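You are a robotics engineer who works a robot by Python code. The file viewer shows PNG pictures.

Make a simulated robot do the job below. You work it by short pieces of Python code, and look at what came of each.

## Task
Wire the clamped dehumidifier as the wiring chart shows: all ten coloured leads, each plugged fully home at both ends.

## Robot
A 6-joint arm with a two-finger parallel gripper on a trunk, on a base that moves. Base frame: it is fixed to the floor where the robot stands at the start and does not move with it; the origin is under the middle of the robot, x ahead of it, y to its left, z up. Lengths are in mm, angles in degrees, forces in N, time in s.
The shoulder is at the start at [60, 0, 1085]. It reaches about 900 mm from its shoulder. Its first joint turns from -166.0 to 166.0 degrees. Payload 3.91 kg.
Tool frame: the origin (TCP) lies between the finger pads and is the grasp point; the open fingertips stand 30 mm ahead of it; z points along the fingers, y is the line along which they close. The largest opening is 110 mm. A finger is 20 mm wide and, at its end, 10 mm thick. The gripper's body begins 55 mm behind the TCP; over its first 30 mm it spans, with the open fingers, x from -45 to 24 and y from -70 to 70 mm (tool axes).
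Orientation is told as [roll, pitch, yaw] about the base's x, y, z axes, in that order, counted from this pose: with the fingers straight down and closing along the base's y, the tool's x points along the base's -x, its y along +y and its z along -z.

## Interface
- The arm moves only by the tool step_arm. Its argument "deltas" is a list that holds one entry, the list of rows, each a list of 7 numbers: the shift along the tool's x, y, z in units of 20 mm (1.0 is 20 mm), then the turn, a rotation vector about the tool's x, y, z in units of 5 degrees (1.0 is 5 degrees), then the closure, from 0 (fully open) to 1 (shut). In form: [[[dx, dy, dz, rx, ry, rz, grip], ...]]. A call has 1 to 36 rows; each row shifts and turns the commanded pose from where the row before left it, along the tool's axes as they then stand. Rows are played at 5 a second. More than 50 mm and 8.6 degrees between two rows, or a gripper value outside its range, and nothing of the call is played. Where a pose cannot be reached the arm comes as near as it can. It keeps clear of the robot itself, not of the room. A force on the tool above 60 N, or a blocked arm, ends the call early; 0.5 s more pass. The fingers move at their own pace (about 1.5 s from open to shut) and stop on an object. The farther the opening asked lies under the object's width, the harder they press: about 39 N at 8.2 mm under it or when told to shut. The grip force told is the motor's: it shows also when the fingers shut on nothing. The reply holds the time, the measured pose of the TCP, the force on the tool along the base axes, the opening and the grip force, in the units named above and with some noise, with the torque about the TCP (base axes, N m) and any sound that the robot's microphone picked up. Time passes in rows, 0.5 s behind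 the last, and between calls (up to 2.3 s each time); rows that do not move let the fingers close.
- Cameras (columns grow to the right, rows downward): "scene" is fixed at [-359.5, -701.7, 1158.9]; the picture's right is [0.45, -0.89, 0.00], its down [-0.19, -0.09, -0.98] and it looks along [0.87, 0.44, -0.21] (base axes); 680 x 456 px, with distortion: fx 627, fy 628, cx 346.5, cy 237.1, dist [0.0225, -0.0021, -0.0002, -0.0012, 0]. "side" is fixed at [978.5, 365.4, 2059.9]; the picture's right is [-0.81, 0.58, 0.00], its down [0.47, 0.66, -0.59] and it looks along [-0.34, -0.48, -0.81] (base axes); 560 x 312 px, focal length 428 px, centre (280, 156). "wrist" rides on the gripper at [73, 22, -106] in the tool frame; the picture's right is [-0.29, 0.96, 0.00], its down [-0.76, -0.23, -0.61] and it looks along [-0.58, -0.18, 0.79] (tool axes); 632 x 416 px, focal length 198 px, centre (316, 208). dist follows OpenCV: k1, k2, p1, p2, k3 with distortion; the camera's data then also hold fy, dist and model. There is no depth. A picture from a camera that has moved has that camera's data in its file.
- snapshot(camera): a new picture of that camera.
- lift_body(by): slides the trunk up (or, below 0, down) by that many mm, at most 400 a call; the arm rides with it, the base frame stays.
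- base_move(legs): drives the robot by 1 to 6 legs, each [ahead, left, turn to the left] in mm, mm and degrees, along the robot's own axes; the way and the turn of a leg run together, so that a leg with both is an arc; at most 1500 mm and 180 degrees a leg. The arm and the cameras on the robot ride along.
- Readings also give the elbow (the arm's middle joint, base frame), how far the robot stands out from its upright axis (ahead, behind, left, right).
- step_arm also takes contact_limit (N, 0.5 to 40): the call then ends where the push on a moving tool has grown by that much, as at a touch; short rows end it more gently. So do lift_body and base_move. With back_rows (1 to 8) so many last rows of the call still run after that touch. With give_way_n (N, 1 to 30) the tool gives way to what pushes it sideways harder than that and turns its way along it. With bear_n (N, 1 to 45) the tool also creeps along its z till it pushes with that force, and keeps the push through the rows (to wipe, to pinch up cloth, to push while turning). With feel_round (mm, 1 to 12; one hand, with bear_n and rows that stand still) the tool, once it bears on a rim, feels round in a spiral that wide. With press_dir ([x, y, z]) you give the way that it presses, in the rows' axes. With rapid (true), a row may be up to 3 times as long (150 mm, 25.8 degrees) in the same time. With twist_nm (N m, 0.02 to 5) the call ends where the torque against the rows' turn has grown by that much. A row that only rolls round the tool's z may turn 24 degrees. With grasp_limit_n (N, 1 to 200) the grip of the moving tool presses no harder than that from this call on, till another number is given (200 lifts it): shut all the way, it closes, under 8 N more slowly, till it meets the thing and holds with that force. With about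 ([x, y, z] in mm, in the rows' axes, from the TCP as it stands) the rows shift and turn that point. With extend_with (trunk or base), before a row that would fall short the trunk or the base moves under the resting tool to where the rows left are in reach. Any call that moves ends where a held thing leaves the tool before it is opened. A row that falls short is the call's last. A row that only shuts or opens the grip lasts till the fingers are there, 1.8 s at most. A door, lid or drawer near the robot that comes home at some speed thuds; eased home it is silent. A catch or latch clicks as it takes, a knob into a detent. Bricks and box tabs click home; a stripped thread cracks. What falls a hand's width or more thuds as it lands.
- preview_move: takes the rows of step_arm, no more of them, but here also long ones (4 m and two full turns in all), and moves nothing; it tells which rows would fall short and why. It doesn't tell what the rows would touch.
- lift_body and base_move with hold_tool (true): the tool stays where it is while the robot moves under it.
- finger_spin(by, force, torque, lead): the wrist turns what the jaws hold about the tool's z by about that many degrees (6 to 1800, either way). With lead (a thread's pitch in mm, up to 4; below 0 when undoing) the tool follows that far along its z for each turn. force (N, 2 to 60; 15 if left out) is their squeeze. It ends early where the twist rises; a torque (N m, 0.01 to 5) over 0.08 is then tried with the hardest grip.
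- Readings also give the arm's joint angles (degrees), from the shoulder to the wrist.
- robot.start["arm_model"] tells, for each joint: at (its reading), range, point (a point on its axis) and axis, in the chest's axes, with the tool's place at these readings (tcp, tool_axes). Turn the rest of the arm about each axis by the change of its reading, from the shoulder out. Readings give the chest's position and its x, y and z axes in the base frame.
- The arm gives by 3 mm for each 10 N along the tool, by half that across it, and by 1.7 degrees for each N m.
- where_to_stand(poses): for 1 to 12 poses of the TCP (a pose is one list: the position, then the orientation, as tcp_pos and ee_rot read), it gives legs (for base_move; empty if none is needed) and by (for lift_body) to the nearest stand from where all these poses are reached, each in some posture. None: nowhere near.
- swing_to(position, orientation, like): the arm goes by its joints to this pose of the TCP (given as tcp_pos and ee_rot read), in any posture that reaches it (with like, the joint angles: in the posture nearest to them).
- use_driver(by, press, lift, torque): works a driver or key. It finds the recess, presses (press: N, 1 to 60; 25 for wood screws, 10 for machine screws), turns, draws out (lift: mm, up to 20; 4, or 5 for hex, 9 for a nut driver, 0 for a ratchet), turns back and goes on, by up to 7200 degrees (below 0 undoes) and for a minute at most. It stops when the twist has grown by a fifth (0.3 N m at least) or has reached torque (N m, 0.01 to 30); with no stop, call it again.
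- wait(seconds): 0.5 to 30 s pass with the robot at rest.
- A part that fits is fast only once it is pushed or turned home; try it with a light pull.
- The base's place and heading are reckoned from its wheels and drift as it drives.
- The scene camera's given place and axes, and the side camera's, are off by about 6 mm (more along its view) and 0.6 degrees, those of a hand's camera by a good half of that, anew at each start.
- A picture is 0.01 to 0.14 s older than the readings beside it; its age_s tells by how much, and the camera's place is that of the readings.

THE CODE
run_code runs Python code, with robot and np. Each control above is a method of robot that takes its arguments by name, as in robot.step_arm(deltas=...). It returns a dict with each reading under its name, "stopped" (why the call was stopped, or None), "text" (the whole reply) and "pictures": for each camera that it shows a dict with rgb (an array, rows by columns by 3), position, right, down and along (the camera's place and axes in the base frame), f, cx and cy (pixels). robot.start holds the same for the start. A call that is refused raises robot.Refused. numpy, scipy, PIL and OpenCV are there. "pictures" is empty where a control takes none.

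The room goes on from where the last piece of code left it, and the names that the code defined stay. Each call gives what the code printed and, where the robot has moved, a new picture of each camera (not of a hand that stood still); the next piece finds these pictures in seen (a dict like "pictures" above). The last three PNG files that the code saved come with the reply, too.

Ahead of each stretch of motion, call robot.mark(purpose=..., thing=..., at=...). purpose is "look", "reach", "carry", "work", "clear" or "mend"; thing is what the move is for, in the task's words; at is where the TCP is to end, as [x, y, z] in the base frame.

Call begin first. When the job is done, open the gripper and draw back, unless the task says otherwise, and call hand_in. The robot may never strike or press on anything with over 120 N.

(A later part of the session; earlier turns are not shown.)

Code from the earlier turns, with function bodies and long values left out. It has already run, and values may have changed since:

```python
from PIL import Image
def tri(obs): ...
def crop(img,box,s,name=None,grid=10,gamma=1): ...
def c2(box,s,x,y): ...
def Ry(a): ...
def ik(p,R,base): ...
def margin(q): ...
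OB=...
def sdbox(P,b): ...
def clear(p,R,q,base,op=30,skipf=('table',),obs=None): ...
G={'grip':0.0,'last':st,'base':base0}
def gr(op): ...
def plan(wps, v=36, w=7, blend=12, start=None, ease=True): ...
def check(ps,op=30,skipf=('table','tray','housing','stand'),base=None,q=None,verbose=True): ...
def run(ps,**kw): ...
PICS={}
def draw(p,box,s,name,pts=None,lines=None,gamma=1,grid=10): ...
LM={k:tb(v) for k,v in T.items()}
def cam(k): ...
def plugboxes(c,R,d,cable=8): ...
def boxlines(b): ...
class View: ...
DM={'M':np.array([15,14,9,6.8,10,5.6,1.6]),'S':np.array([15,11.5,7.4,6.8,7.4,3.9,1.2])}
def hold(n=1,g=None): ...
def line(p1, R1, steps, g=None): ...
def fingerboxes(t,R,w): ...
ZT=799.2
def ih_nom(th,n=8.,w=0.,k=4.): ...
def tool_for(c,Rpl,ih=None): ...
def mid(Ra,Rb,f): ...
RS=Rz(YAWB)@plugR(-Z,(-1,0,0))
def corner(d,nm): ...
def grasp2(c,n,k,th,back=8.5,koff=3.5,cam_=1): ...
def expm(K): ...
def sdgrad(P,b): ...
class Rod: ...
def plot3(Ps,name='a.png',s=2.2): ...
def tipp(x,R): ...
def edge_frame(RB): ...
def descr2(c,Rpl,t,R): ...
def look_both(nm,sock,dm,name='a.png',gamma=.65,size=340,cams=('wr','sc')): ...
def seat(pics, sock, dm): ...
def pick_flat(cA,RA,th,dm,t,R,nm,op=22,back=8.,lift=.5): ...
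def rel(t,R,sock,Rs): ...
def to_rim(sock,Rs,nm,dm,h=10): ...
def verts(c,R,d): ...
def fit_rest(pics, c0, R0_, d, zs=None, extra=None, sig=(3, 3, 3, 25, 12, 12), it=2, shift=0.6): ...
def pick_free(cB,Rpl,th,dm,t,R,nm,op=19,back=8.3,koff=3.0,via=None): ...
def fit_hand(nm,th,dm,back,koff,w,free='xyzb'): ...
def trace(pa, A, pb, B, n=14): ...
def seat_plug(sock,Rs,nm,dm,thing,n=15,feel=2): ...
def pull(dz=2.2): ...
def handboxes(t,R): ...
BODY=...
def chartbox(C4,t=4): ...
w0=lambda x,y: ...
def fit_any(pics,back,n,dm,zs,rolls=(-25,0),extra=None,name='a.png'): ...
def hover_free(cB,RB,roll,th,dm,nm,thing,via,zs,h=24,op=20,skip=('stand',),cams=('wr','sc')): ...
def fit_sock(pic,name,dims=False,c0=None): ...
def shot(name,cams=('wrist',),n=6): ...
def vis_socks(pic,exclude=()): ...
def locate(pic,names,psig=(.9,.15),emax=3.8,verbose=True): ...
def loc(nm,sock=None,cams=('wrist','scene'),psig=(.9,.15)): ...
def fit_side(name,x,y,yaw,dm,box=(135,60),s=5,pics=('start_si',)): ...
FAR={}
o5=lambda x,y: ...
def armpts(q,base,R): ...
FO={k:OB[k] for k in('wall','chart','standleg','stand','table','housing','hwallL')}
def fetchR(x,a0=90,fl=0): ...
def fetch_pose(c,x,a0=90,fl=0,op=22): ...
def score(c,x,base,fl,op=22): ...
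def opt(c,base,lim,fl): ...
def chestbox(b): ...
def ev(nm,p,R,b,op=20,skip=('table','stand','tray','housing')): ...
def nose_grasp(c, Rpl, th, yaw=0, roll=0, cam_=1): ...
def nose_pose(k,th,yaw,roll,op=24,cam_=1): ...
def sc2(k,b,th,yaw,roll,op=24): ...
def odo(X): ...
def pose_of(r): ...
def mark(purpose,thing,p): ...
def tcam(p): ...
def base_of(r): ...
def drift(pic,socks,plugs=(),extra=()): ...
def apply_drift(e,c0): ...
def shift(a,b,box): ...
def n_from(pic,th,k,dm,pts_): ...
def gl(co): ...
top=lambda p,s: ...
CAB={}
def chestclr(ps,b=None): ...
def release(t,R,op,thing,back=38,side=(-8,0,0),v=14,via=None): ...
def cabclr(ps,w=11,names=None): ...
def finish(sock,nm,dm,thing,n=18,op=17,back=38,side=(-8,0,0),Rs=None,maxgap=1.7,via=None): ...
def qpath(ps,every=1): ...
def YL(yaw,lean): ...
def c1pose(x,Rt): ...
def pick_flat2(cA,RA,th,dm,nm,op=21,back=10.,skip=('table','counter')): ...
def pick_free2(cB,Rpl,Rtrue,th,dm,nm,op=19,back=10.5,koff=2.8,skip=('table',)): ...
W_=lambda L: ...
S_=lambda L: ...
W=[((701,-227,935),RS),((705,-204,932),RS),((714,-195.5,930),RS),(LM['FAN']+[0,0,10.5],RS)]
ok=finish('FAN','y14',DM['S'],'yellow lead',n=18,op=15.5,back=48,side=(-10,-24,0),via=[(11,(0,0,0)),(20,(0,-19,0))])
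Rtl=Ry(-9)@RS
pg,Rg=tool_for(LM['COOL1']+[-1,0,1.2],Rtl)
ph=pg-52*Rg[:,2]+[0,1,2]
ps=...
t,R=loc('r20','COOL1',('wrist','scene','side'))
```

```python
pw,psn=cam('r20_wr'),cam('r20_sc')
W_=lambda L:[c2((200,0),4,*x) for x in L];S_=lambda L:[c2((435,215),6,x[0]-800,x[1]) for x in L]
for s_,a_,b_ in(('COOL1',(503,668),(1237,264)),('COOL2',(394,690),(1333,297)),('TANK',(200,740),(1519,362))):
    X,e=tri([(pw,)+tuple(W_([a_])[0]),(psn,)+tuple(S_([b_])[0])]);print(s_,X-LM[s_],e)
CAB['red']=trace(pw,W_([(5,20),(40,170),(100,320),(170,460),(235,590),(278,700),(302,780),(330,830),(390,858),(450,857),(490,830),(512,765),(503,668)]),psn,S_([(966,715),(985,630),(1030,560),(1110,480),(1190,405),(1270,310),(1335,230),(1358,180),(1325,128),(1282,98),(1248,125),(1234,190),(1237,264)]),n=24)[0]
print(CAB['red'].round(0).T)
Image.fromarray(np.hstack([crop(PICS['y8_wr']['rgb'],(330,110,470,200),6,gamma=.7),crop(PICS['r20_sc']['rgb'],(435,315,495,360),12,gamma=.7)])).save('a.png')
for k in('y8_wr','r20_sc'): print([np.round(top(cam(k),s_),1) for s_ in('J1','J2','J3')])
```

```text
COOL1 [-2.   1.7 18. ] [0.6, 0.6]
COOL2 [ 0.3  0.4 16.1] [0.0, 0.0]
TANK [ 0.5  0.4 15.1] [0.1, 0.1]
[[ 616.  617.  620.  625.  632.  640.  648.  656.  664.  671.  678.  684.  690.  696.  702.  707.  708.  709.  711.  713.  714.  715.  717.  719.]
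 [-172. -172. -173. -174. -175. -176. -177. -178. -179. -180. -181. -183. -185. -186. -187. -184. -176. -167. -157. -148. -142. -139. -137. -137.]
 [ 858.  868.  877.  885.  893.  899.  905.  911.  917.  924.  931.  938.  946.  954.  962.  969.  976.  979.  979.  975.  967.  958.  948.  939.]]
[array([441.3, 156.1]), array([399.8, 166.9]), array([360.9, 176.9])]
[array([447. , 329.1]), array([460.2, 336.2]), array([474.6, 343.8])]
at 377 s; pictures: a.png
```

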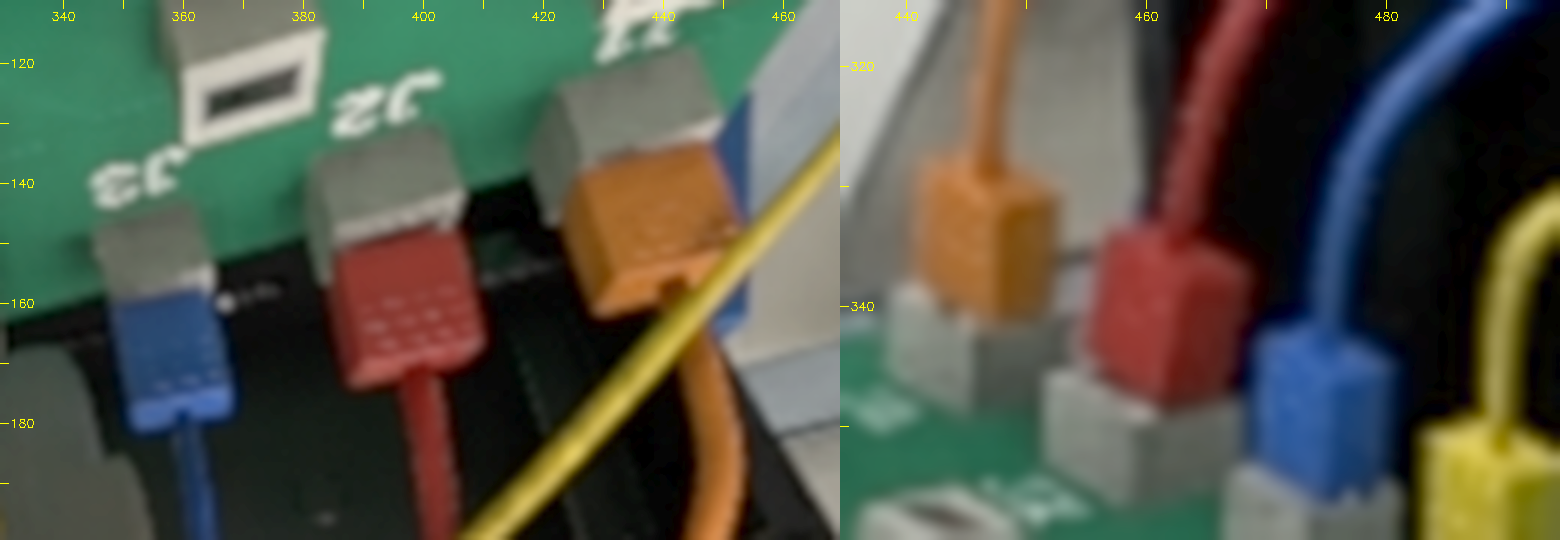

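```python
for s_,a_,b_ in(('J2',(399.3,170.5),(463,335.2)),('J1',(441.5,157),(446.8,329.3)),('J3',(360,177.8),(474.8,343.8))):
    X,e=tri([(cam('y8_wr'),)+a_,(psn,)+b_]);print(s_,X-LM[s_],e)
IH=ih_nom(46,12,0,2.5)
Rtl=Ry(-7)@RS;pg,Rg=tool_for(LM['COOL1']+[-.7,.6,1.6],Rtl);print(pg,Rtl[:,0])
ph=pg-15*Rg[:,2]
ps=plan([(ph,Rg,gr(19.5))],v=9)
print(check(ps+[(pg,Rg,gr(19.5))],op=19,skipf=('table','housing')),cabclr(ps+[(pg,Rg,gr(19.5))],names=('red',)))
r=run(ps+[ps[-1]],contact_limit=3)
t,R=loc('r21','COOL1');G['cmd']=(t,R);print(t-ph)
v=View(cam('r21_wr'),LM['COOL1']+[0,0,10],36);draw(v.p,v.box,800//(v.box[2]-v.box[0]),'a.png',lines=[l for b in fingerboxes(t,R,19.5)+plugboxes(LM['COOL1']+[-.7,.6,1.6],Rtl,DM['M'])[:1] for l in boxlines(b)],gamma=.7);
```

```text
J2 [ 4.5  0.  15.4] [0.3, 0.3]
J1 [-0.6 -0.4 15.1] [0.4, 0.4]
J3 [-0.3 -0.9 15.1] [0.1, 0.1]
[ 691.7 -137.7  943.7] [ 0.1  0.  -1. ]
rows 8 margin 32 maxjump 2 clear (2.0, 'finger-hwallL', 6) qend [  58.6   55.4   94.2   93.6   41.1 -139.4]
True {'red': (10.1, 7)}
t 379.2 tcp [ 679.9 -137.5  954.5] err [-0.1  0.2  1.4] 0.27 F [0.2 0.  0.1] w 19.9 0.2 stop None ["joints allow a turn about the tool's z of: [310.0, -30.0]"]
pose error [-0.36, -2.3, -1.85, -0.0, 0.02, -0.01] n 3 of 3 res [0.6, 1.2, 0.1]
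[ 0.1 -0.6 -0.2]
at 379 s; pictures: scene, wrist, side, a.png
```

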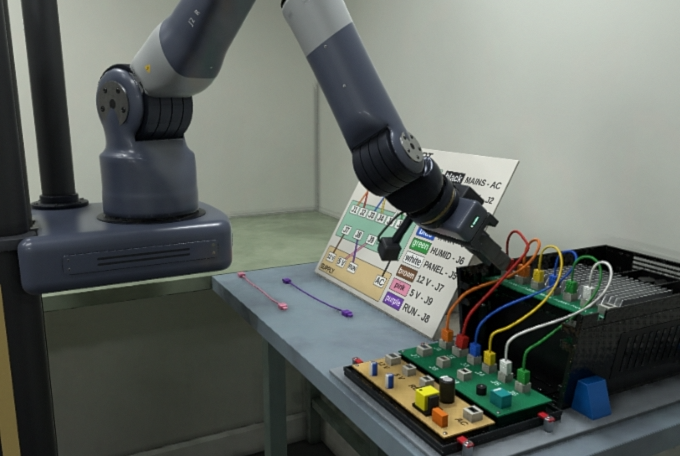

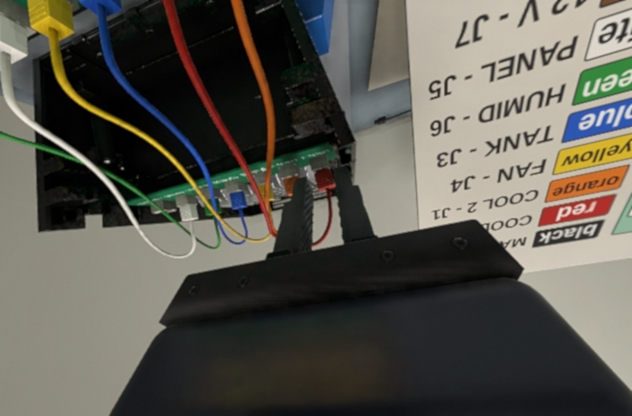

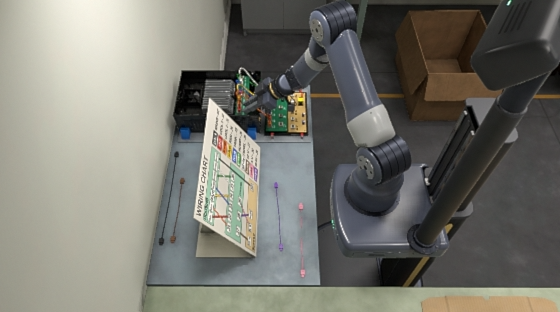

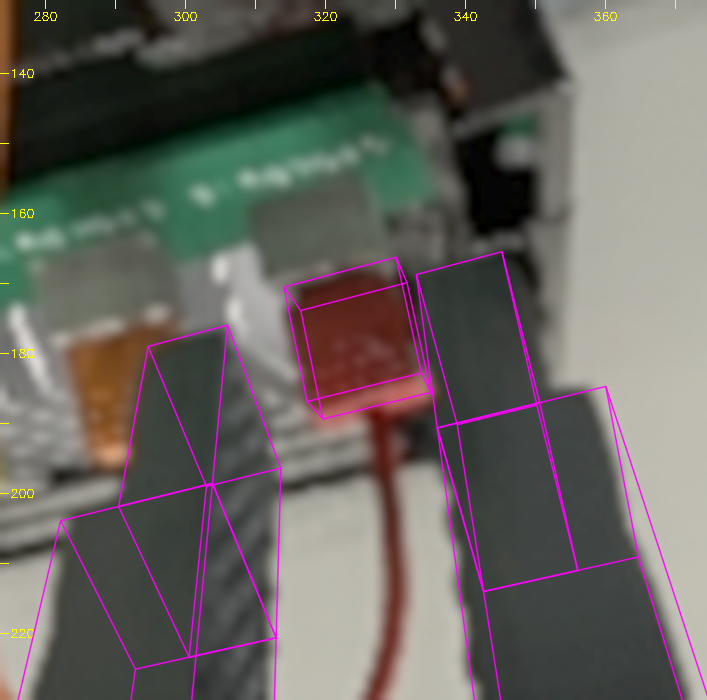

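```python
def repress(sock,off,Rtl,nm,thing,op=18.5,depth=10.5):
    pg,Rg=tool_for(LM[sock]+off,Rtl)
    r=run(line(pg,Rg,[3,4.5,4,2.5,1.2],gr(op)),contact_limit=3)
    if r['stopped']: return False
    r=run(hold(2,1.0))
    if not 12<r['gripper_width']<14.8: return False
    ta,Ra=loc(nm+'a',sock);rel(ta,Ra,sock,RS);G['cmd']=(ta,Ra)
    mark('work',thing,tool_for(LM[sock],RS)[0]);off=np.array(off,float)
    ps=[tool_for(LM[sock]+off*(1-f)+[0,0,-d_],mid(Rtl,RS,f))+(1.0,) for f,d_ in((.3,1),(.65,2.5),(1,4),(1,6.5),(1,8.8),(1,depth),(1,depth),(1,depth))]
    r=run(ps);tq,Rq=loc(nm+'b',sock);rel(tq,Rq,sock,RS)
    look_both(nm+'a',sock,DM['M'],'a.png');look_both(nm+'b',sock,DM['M'],'b.png')
    r=run([tool_for(LM[sock]+[0,0,d_],RS)+(1.0,) for d_ in(-7.5,-4,-1,1,2.2,2.2,2.2,2.2)]);return r['mean force']
print(repress('COOL1',[-.7,.3,1.6],Rtl,'r22','red lead'))
```

```text
t 380.7 tcp [ 690.8 -135.7  943. ] err [-0.9  2.3 -0.7] 0.22 F [-0.3  0.5  0. ] w 18.5 0.0 stop None ["joints allow a turn about the tool's z of: [310.0, -30.0]"]
t 381.5 tcp [ 690.6 -135.9  945.1] err [-1.   2.1  1.4] 0.21 F [ 1.  -2.8  1.9] w 13.4 39.2 stop None ['mean force: [-0.49, -1.22, 0.99]', "joints allow a turn about the tool's z of: [310.0, -30.0]"]
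no sockets
COOL1 plug - socket [-1.14, 2.79, 4.18] [ 0.2 -7.2 -0.1]
t 383.2 tcp [ 692.4 -137.3  943.2] err [-3.1  1.   8.3] 1.28 F [-1.7  3.9 26.2] w 12.9 39.4 stop None ['mean force: [0.35, 3.7, 25.92]', "joints allow a turn about the tool's z of: [300.0, -40.0]"]
pose error [-0.5, -1.08, -0.03, 0.01, 0.01, -0.03] n 2 of 3 res [1.4, 0.3]
COOL1 plug - socket [-2.69, -0.11, -2.05] [-0.1 -1.3  0.3]
t 384.9 tcp [ 694.5 -139.1  943.7] err [-0.9 -0.8 -3.9] 0.93 F [-3.   0.4  0. ] w 12.9 39.1 stop None ['mean force: [-2.15, 2.12, -0.16]', "joints allow a turn about the tool's z of: [300.0, -40.0]"]
[-2.15, 2.12, -0.16]
at 385 s; pictures: scene, wrist, side, a.png, b.png
```

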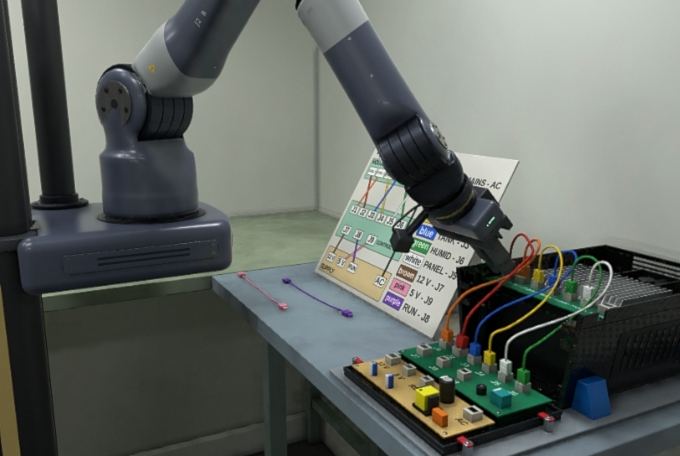

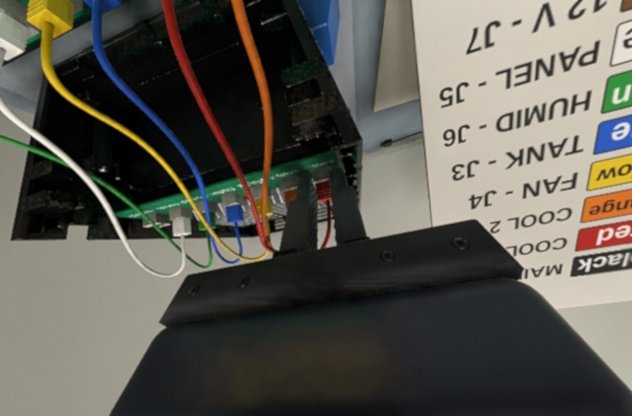

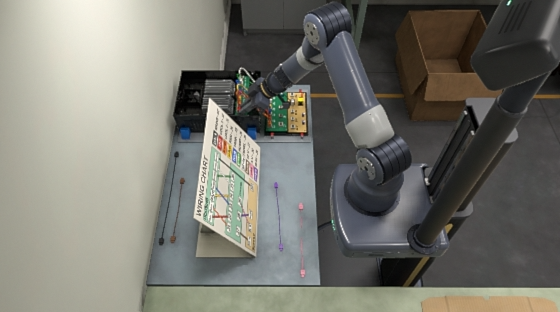

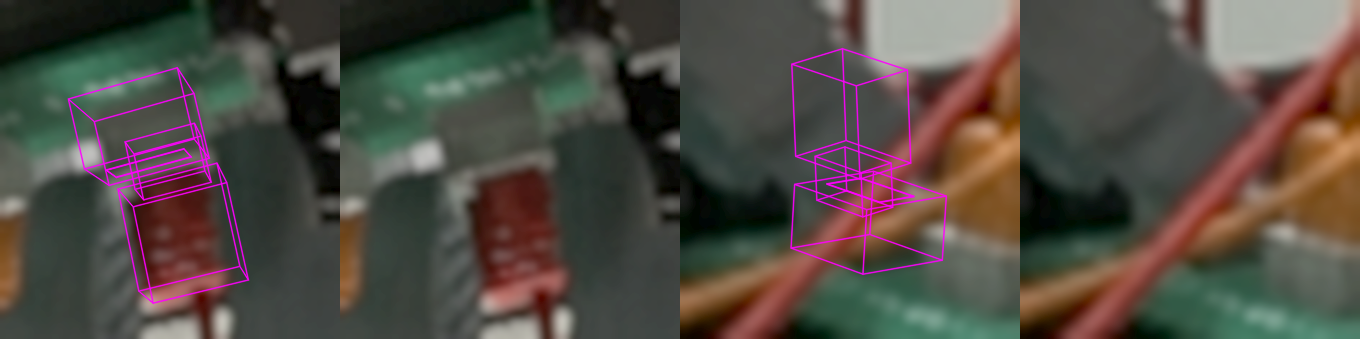

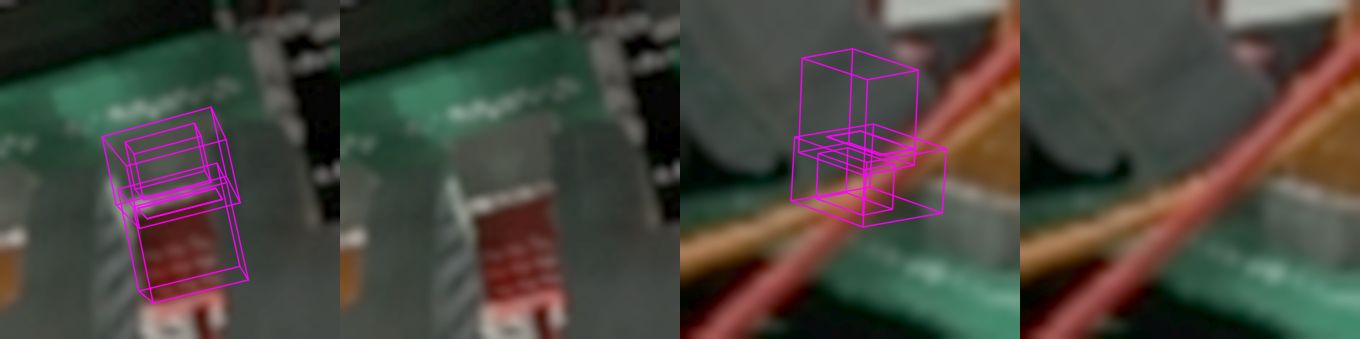

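```python
t,R=loc('r22c','COOL1');G['cmd']=(t,R);f=pull(1.4)
if f[2]<-1.2:
    t,R=G['cmd'];r=release(t+[1,0.5,-1.3],R,18,'red lead',back=52,side=(-10,2,-2))
    G['cmd']=loc('r23',None,('wrist','scene','side'))
    for s_,d_ in(('COOL1','M'),('COOL2','M'),('FAN','S')): print(s_,seat(['r23_wr'],s_,DM[d_]),seat(['r23_sc'],s_,DM[d_]))
    Image.fromarray(np.hstack([crop(PICS['r23_wr']['rgb'],(230,120,360,230),7,gamma=.7),crop(PICS['r23_sc']['rgb'],(490,225,600,335),7,gamma=.7)])).save('a.png')
```

```text
pose error [-0.75, -1.66, -0.58, 0.04, 0.01, -0.04] n 3 of 4 res [1.5, 0.2, 0.2]
t 386.2 tcp [ 694.5 -139.1  943.8] err [ 0.7  0.  -1.1] 0.13 F [-3.2  0.5 -1.3] w 12.9 38.8 stop None ['mean force: [-1.84, 2.59, -1.87]', "joints allow a turn about the tool's z of: [300.0, -40.0]"]
pull force [-1.84, 2.59, -1.87]
t 387.1 tcp [ 695.9 -138.4  944.7] err [1.  0.2 1.1] 0.48 F [-0.2  0.4 -0.2] w 17.9 0.1 stop None ["joints allow a turn about the tool's z of: [300.0, -40.0]"]
t 390.0 tcp [ 649.7 -136.3  981.5] err [0.4 0.2 1.9] 0.6 F [ 0.6 -0.1  0.2] w 17.9 0.1 stop None ["joints allow a turn about the tool's z of: [290.0, -40.0]"]
pose error [-0.44, -1.24, -0.74, -0.03, -0.01, -0.02] n 9 of 10 res [0.0, 1.1, 0.4, 0.4, 0.2, 0.1, 0.3, 1.4, 0.3]
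COOL1 -0.25 0.0
COOL2 2.0 3.75
FAN 3.5 0.5
at 390 s; pictures: scene, wrist, side, a.png
```

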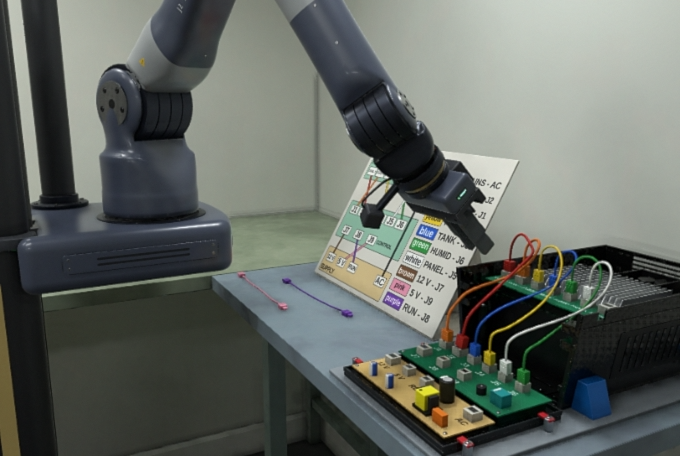

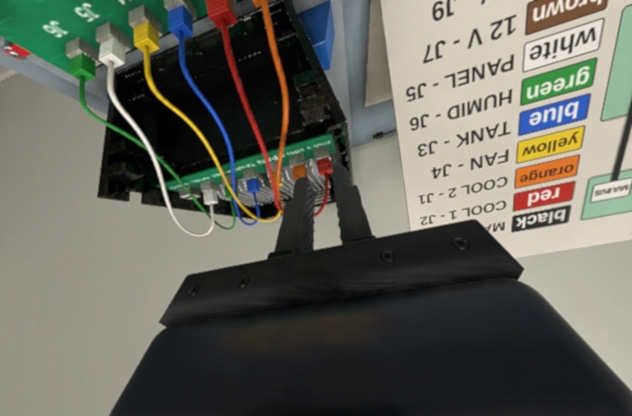

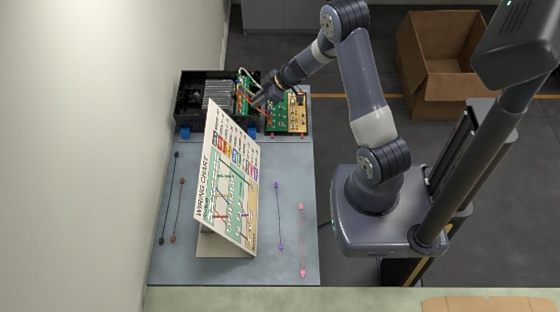

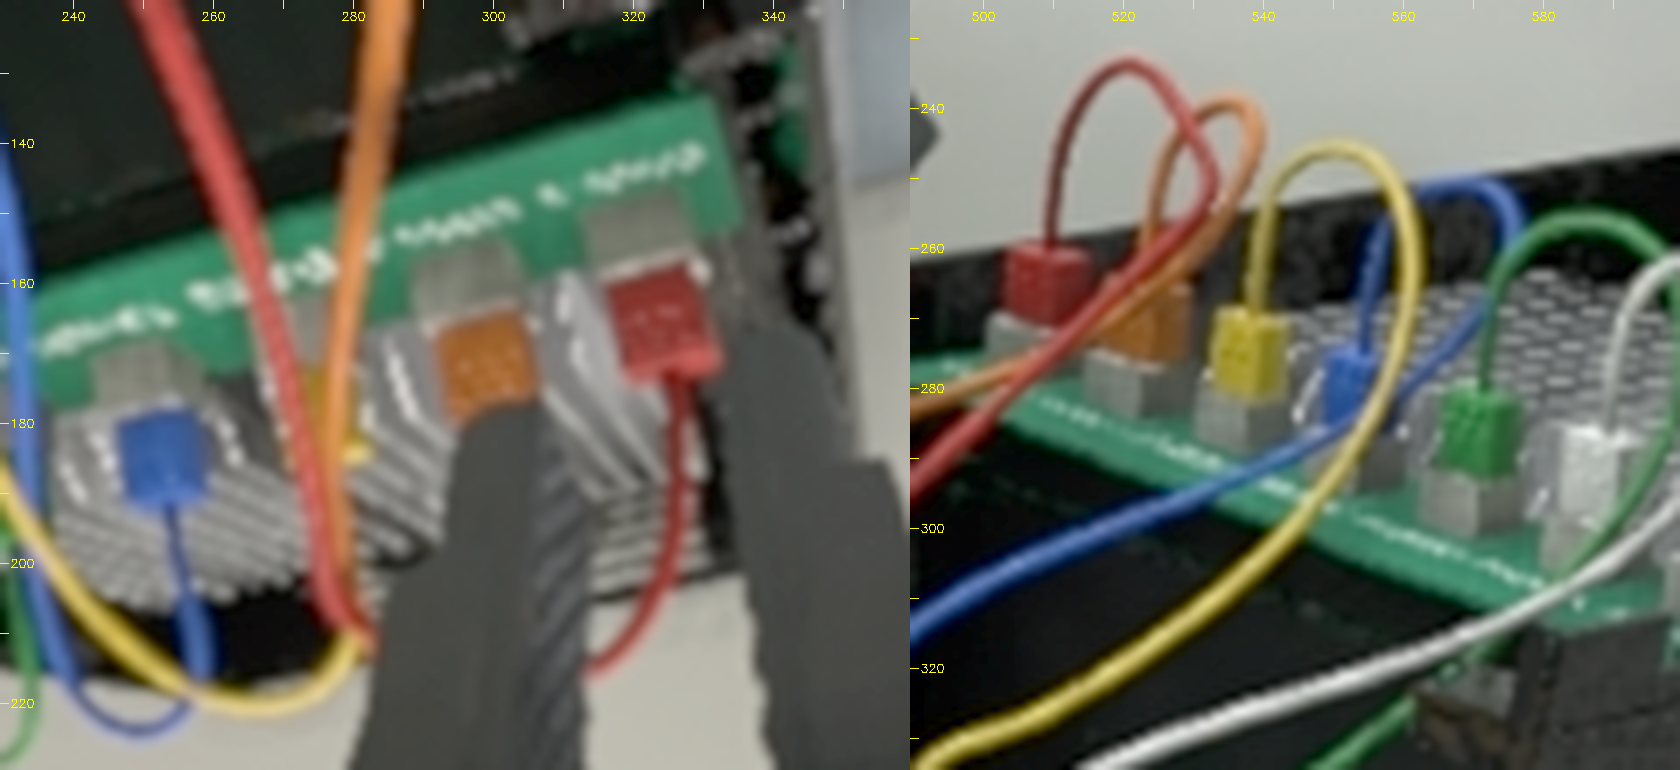

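```python
IH=ih_nom(48,12,0,3.2)
Rtl=Ry(10)@RS;offJ=np.array([2.3,0,.85]);pg,Rg=tool_for(LM['J2']+offJ,Rtl);t,R=G['cmd']
ph=pg-16*Rg[:,2]
ps=plan([(np.array([596,-152,972.]),mid(R,Rg,.4),gr(18.5)),(pg-48*Rg[:,2]+[-4,0,0],Rg,gr(18.5)),(ph,Rg,gr(18.5))],v=20,blend=10)
print(ph,check(ps,op=19),cabclr(ps+[(pg,Rg,gr(18.5))],names=('red','orange','blue')))
mark('mend','red lead',pg);r=run(ps+[ps[-1]])
t,R=loc('r24','J2');G['cmd']=(t,R);print(t-ph)
v=View(cam('r24_wr'),LM['J2']+[0,0,10],36);draw(v.p,v.box,800//(v.box[2]-v.box[0]),'a.png',lines=[l for b in fingerboxes(t,R,18.5)+plugboxes(LM['J2']+offJ,Rtl,DM['M'])[:1] for l in boxlines(b)],gamma=.7);
```

```text
rows 11 margin 47 maxjump 3 clear (22.3, 'finger-hwallL', 1) qend [  66.8   58.2   92.7   65.4   32.1 -123.7]
[ 588.6 -170.   883.1] True {'red': (8.8, 11), 'orange': (-2.7, 10), 'blue': (11.4, 11)}
t 392.5 tcp [ 588.6 -168.3  883.3] err [0.1 1.7 0.2] 0.35 F [ 0.4 -0.7  0.2] w 17.9 0.0 stop None ["joints allow a turn about the tool's z of: [290.0, -50.0]"]
pose error [-0.52, 0.15, -0.47, 0.02, -0.05, -0.07] n 12 of 12 res [0.2, 0.8, 0.1, 0.9, 0.1, 0.1, 0.1, 0.1, 0.1, 0.0, 0.1, 0.2]
[0.  2.1 0.1]
at 393 s; pictures: scene, wrist, side, a.png
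```

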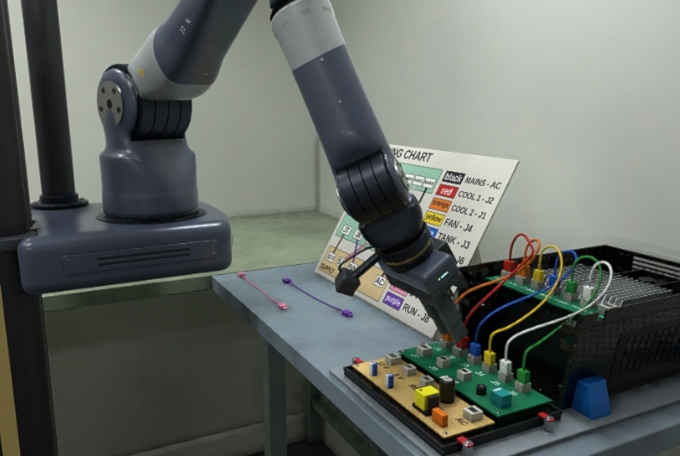

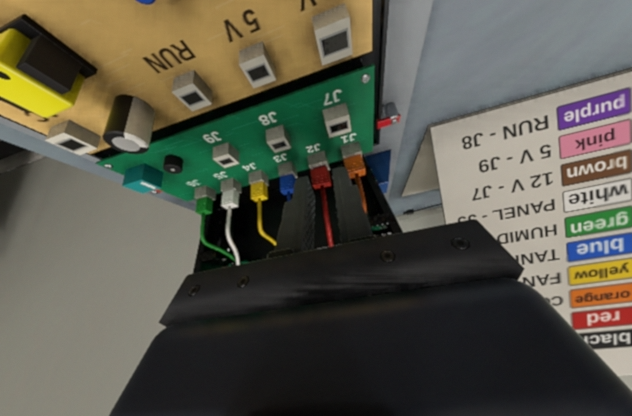

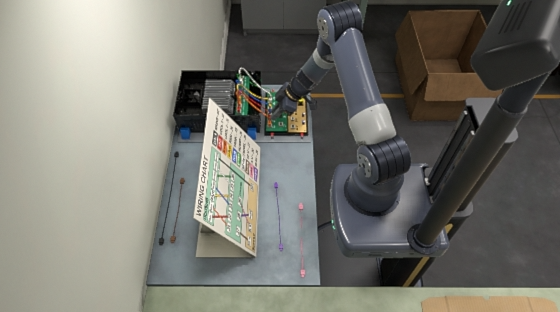

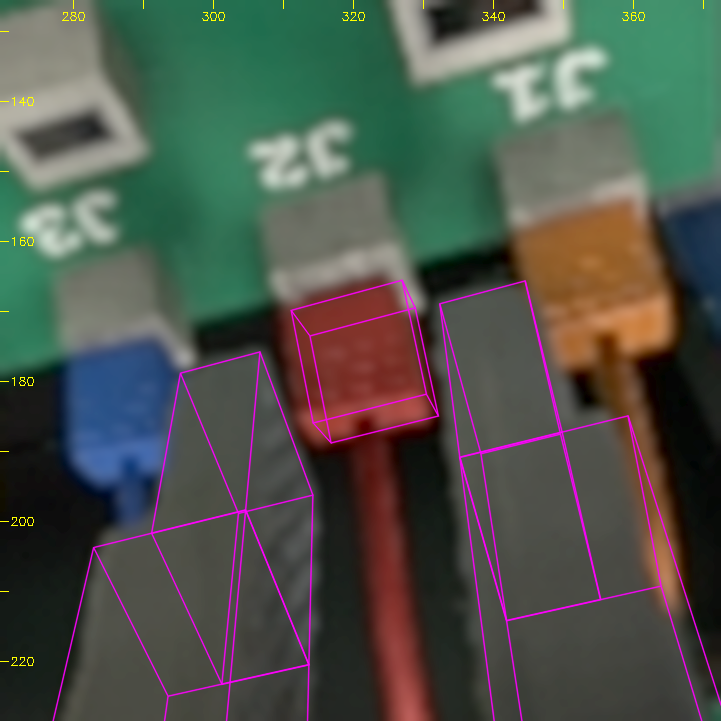

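```python
offJ=np.array([2.3,-.6,.85])
f=repress('J2',offJ,Rtl,'r25','red lead',op=18,depth=8.5);print(f)
```

```text
t 393.8 tcp [ 597.7 -172.   869.2] err [ 0.6 -1.4 -0.3] 0.41 F [ 0.1  0.4 -0.4] w 17.9 0.1 stop None ["joints allow a turn about the tool's z of: [290.0, -50.0]"]
t 394.6 tcp [ 598.9 -170.1  871.8] err [1.8 0.6 2.3] 0.43 F [0.6 0.9 1.6] w 13.2 39.2 stop None ['mean force: [0.2, 0.76, 0.74]', "joints allow a turn about the tool's z of: [290.0, -50.0]"]
pose error [-0.47, 0.9, -0.4, -0.05, 0.0, -0.12] n 11 of 11 res [0.2, 0.2, 1.0, 0.2, 0.1, 0.1, 0.0, 0.3, 0.0, 0.1, 0.5]
J2 plug - socket [2.12, -0.51, 1.16] [ 0.2 10.3 -0.1]
t 396.3 tcp [ 591.1 -170.5  865. ] err [ 1.6 -0.4  8.7] 1.59 F [ 2.5  4.  22.9] w 13.2 38.9 stop None ['mean force: [4.17, 1.87, 22.23]', "joints allow a turn about the tool's z of: [310.0, -30.0]"]
pose error [-0.67, -0.33, -0.43, 0.05, -0.04, -0.05] n 10 of 10 res [1.0, 0.2, 0.6, 0.3, 0.1, 0.2, 0.1, 0.3, 0.3, 0.2]
J2 plug - socket [1.5, -0.64, -0.05] [-0.  -1.6  0.5]
t 398.0 tcp [ 592.3 -171.   866.1] err [ 2.7 -0.9 -0.9] 0.39 F [ 2.8  0.5 -0.2] w 13.2 38.9 stop None ['mean force: [2.85, -0.56, -0.18]', "joints allow a turn about the tool's z of: [310.0, -30.0]"]
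[2.85, -0.56, -0.18]
at 398 s; pictures: scene, wrist, side, a.png, b.png
```

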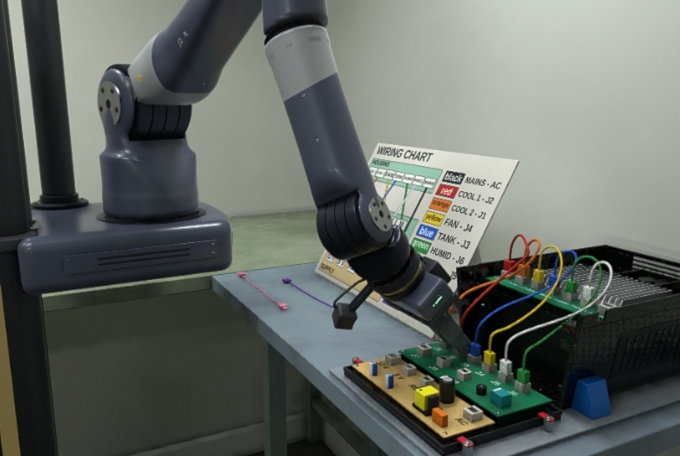

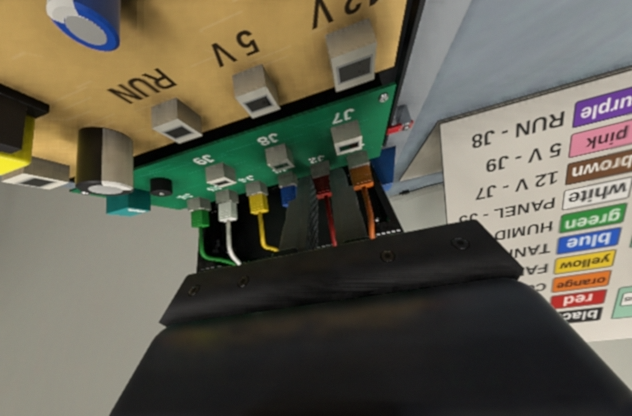

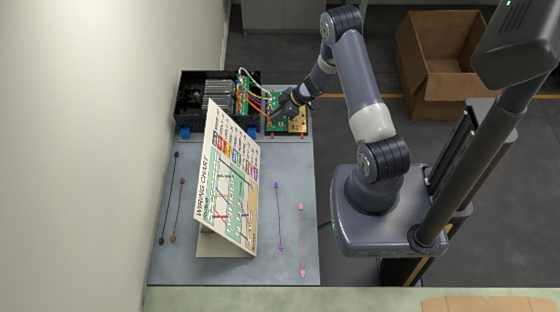

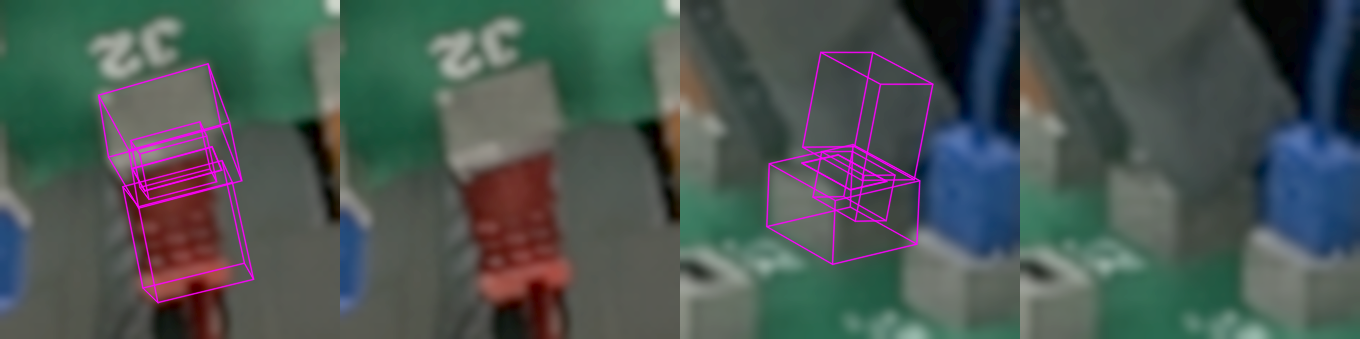

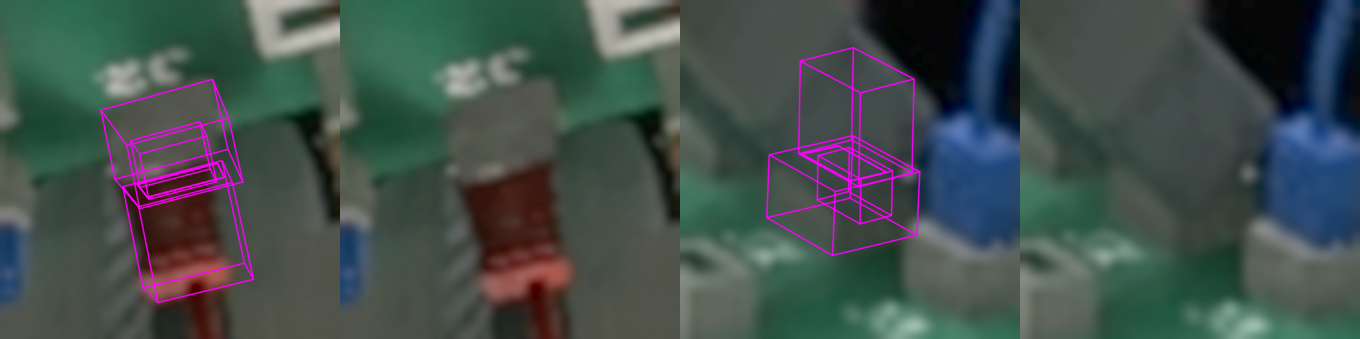

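```python
p_,R_=G['cmd'];r=run([(p_+np.array([1.5,0,1.5])*f_,R_,1.0) for f_ in(.4,.8,1,1,1,1)]);f=r['mean force']
if f[2]<-1.0:
    t,R=G['cmd'];r=release(t+[0,0,-1.5],R,18,'red lead',back=42,side=(-8,0,0))
    G['cmd']=loc('r26',None,('wrist','scene','side'))
    for s_,d_ in(('J1','M'),('J2','M'),('J3','S'),('J4','S'),('J5','S'),('J6','S')): print(s_,seat(['r26_wr'],s_,DM[d_]),seat(['r26_sc'],s_,DM[d_]))
    Image.fromarray(np.hstack([crop(PICS['r26_wr']['rgb'],(210,100,390,220),5,gamma=.7),crop(PICS['r26_sc']['rgb'],(435,315,535,390),8,gamma=.7)])).save('a.png')
```

```text
t 399.3 tcp [ 592.5 -171.   866.5] err [ 1.4 -0.9 -2. ] 0.4 F [-2.  -0.2 -2.3] w 13.1 39.2 stop None ['mean force: [-2.17, 1.35, -1.64]', "joints allow a turn about the tool's z of: [310.0, -30.0]"]
t 400.2 tcp [ 593.1 -170.8  867.5] err [ 2.  -0.7  0.5] 0.32 F [ 0.1 -0.1  0.7] w 18.2 0.1 stop None ["joints allow a turn about the tool's z of: [310.0, -30.0]"]
t 402.6 tcp [ 554.7 -168.9  897.9] err [-0.3  1.  -0.4] 0.17 F [ 0.2 -0.3  0.2] w 18.2 0.0 stop None ["joints allow a turn about the tool's z of: [310.0, -30.0]"]
pose error [-0.91, 0.21, 0.51, 0.02, -0.08, 0.01] n 12 of 13 res [0.4, 0.5, 0.2, 0.1, 0.4, 0.1, 0.1, 0.0, 0.2, 0.0, 0.0, 0.1]
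J1 -0.25 -1.0
J2 -0.5 -0.5
J3 -1.0 0.25
J4 0.25 0.25
J5 0.5 0.0
J6 0.0 0.0
at 403 s; pictures: scene, wrist, side, a.png
```

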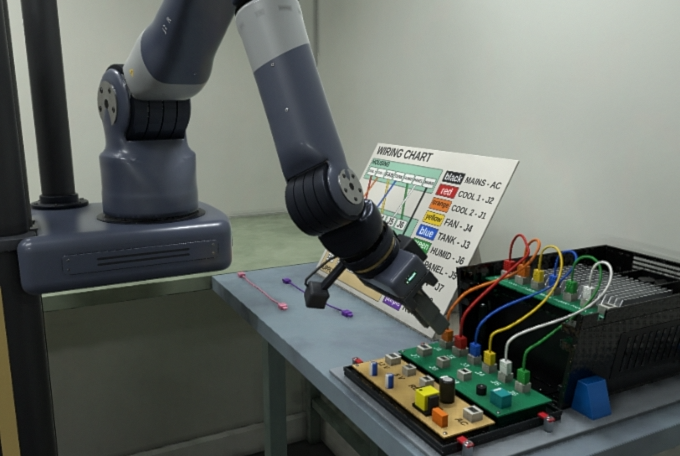

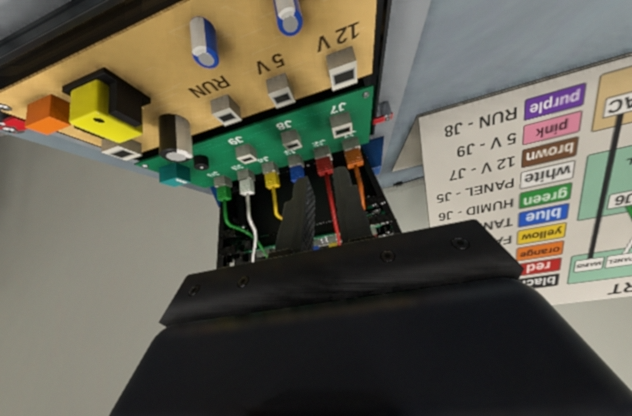

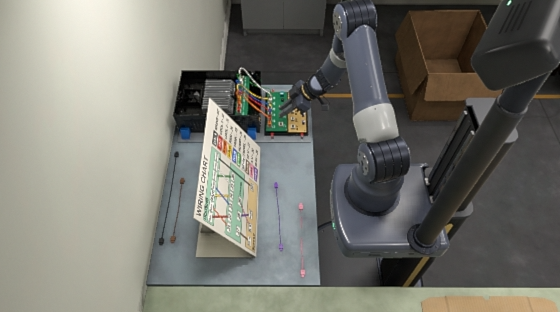

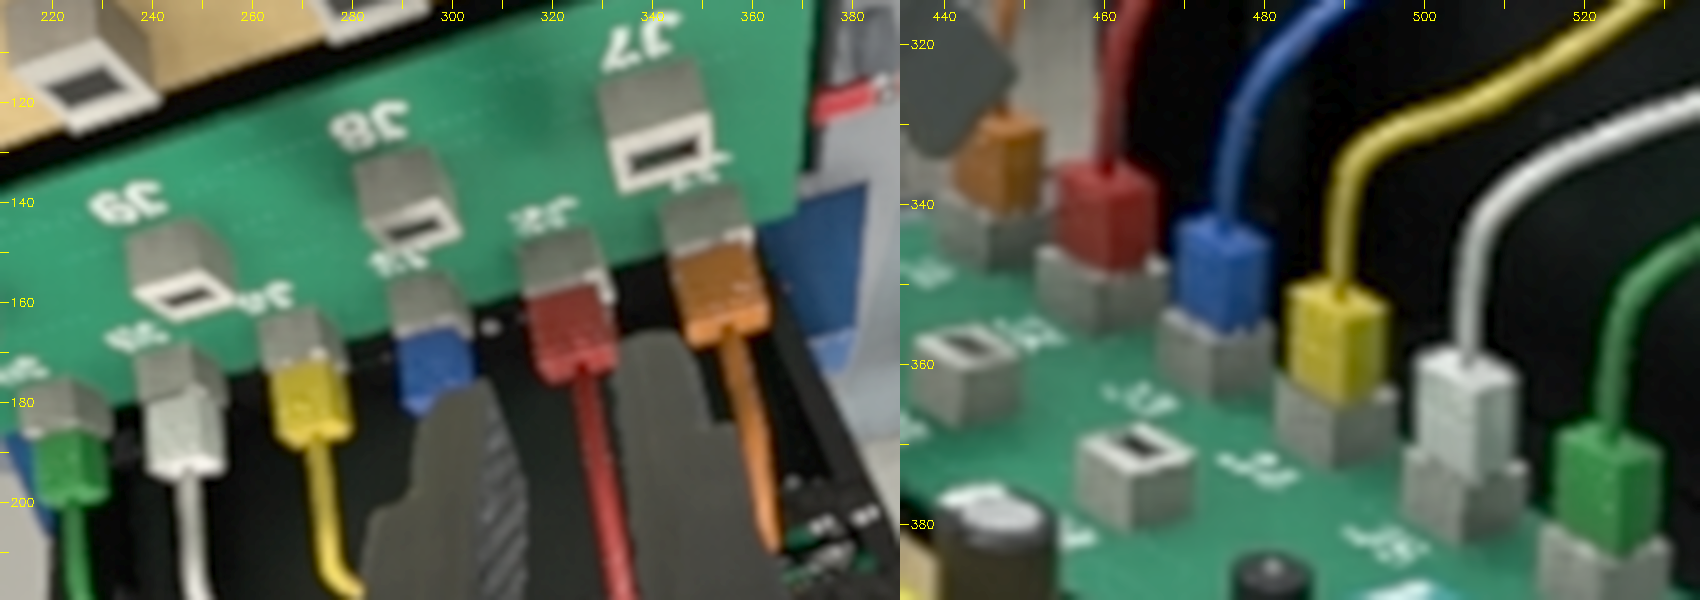

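```python
ims=[]
for k,b in(('y1_wr',(200,150,290,270)),('y4_wr',(220,100,310,280)),('y3_wr',(200,0,330,130))):
    s=720/(b[3]-b[1]);ims.append(draw(cam(k),b,s,None,lines=[np.array([[u_,v_,ZT] for v_ in np.arange(0,640,20)]) for u_ in(965,975,985)],gamma=.8)[:719])
Image.fromarray(np.hstack(ims)).save('a.png')
ims=[]
for k,b in(('y1_wr',(200,150,290,270)),('y4_wr',(220,100,310,280)),('y3_wr',(200,0,330,130))):
    s=720/(b[3]-b[1]);ims.append(crop(PICS[k]['rgb'],b,s,None,gamma=.8)[:719])
Image.fromarray(np.hstack(ims)).save('b.png')
```

```text
at 403 s; pictures: a.png, b.png
```

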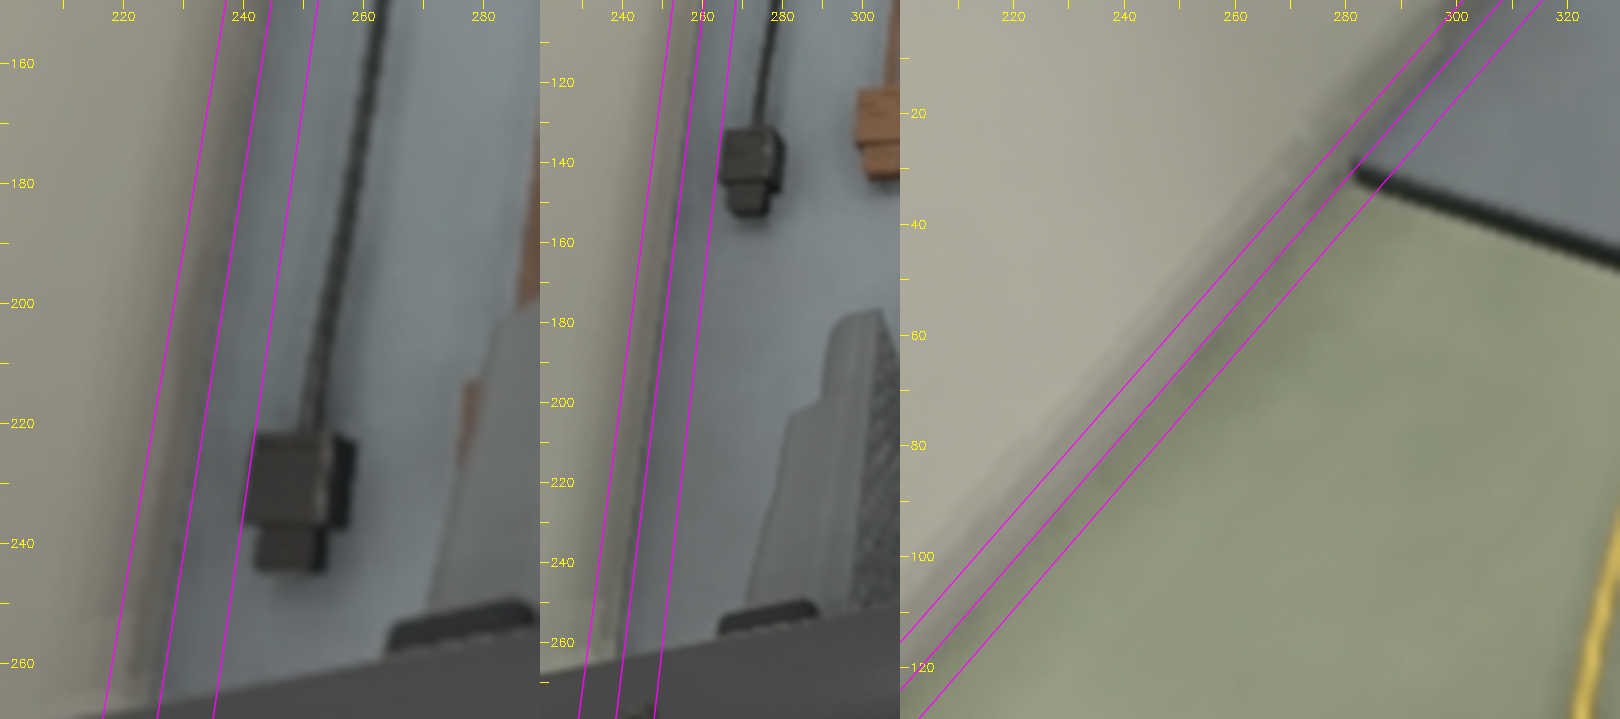

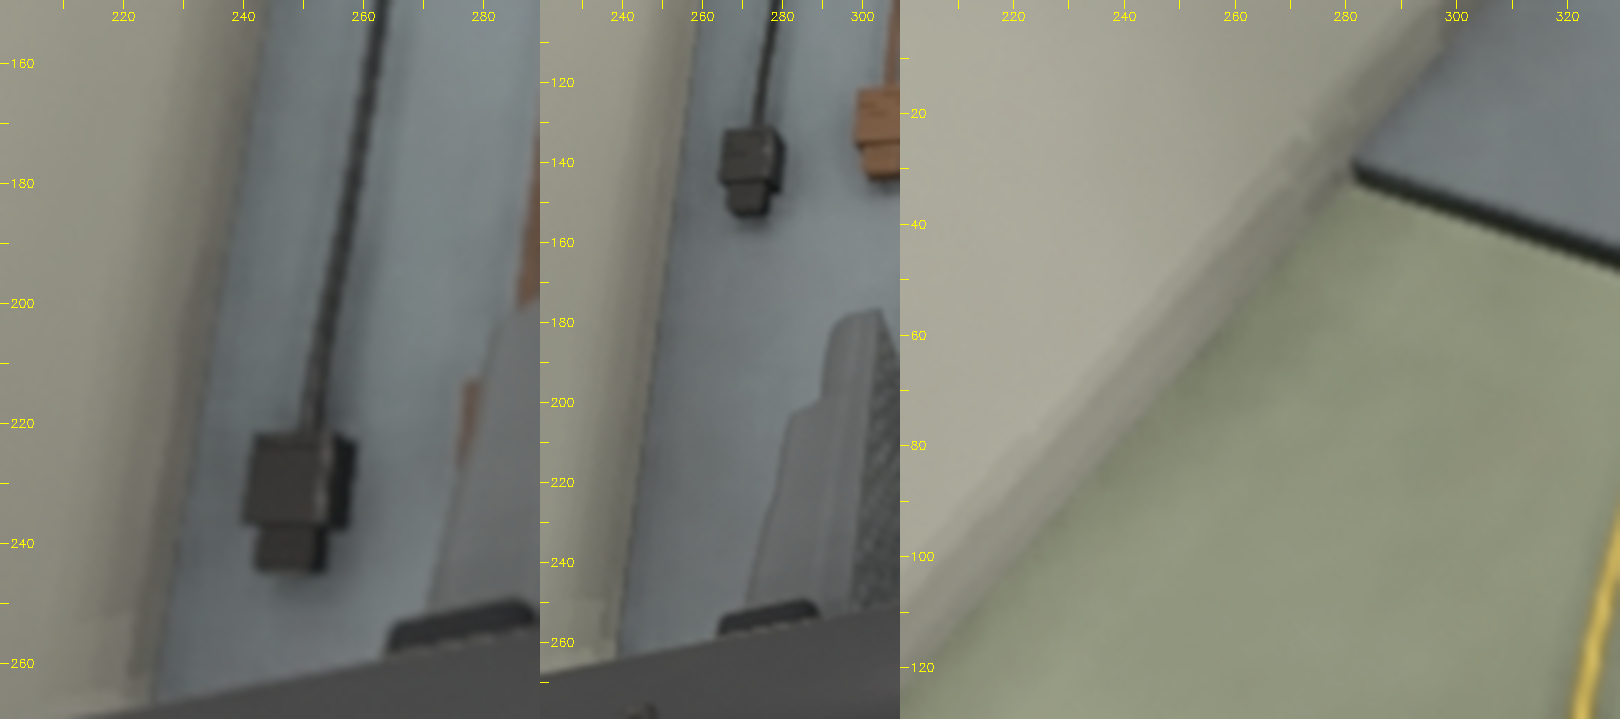

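```python
OB['wall']=(np.array([1026.,0,1200]),OB['wall'][1],np.eye(3));FO['wall']=OB['wall']
print(BODY.shape,BODY.min(0),BODY.max(0))
cK,RK=FAR['blackB'];PB=plugboxes(cK,RK,DM['M'])[:2]
def densef(op):
    out=[]
    for s in(1,-1):
        for x in np.linspace(-9.8,9.8,8):
            for z_ in np.linspace(5,30,9): out.append((x,s*op/2,z_))
    return np.array(out)
res=[]
for th in(44,50,56):
  for yaw in(15,20,25,30,35):
    for roll in(-12,-6,0,6,12):
      for op in(20,22,24):
        p,Rt=nose_pose('blackB',th,yaw,roll,op)
        for dy in(0,1.5):
          pp=p+dy*Rt[:,1]*np.sign(-Rt[0,1])*[1,1,0]
          pc=min(sdbox(densef(op)@Rt.T+pp,b).min() for b in PB)
          if pc<1.0: continue
          qs=ik(pp,Rt,G['base'])
          if not qs: continue
          q=min(qs,key=lambda q:abs(q[3]));cl=clear(pp,Rt,q,G['base'],op,skipf=('table',),obs={a:FO[a] for a in('wall','chart','standleg','table')})
          hi=max((pp+Rt@[-10,s*op/2,30])[2]-ZT for s in(1,-1))
          res.append((round(float(cl[0]),1),cl[1],th,yaw,roll,op,dy,round(float(pc),1),round(float(hi),1),round(margin(q))))
for x in sorted(res,reverse=True)[:14]: print(x)
```

```text
(443, 3) [ -45.  -56. -145.] [102.9  56.  -55. ]
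(4.4, 'finger-wall', 56, 20, -12, 24, 1.5, 1.8, 8.0, 28)
(4.0, 'finger-wall', 56, 25, -12, 24, 1.5, 1.4, 8.0, 31)
(3.9, 'finger-wall', 56, 20, -12, 22, 0, 1.7, 7.6, 28)
(3.6, 'finger-wall', 50, 20, -12, 24, 1.5, 1.9, 8.0, 32)
(3.5, 'finger-wall', 56, 25, -12, 22, 0, 1.4, 7.6, 30)
(3.5, 'body-wall', 50, 20, -12, 20, 0, 1.4, 7.1, 31)
(3.2, 'finger-wall', 56, 30, -12, 22, 0, 1.4, 7.6, 32)
(3.1, 'finger-wall', 56, 20, -12, 24, 0, 2.6, 8.0, 28)
(3.1, 'finger-wall', 50, 20, -12, 22, 0, 2.2, 7.6, 31)
(3.0, 'finger-wall', 50, 25, -12, 24, 1.5, 1.5, 8.0, 34)
(2.7, 'finger-wall', 56, 25, -12, 24, 0, 2.3, 8.0, 30)
(2.7, 'body-wall', 44, 20, -12, 24, 1.5, 2.0, 8.0, 35)
(2.6, 'finger-wall', 50, 30, -12, 24, 1.5, 1.1, 8.0, 35)
(2.6, 'body-wall', 44, 20, -12, 22, 1.5, 1.0, 7.6, 34)
at 403 s; pictures: none, as the robot has not moved
```

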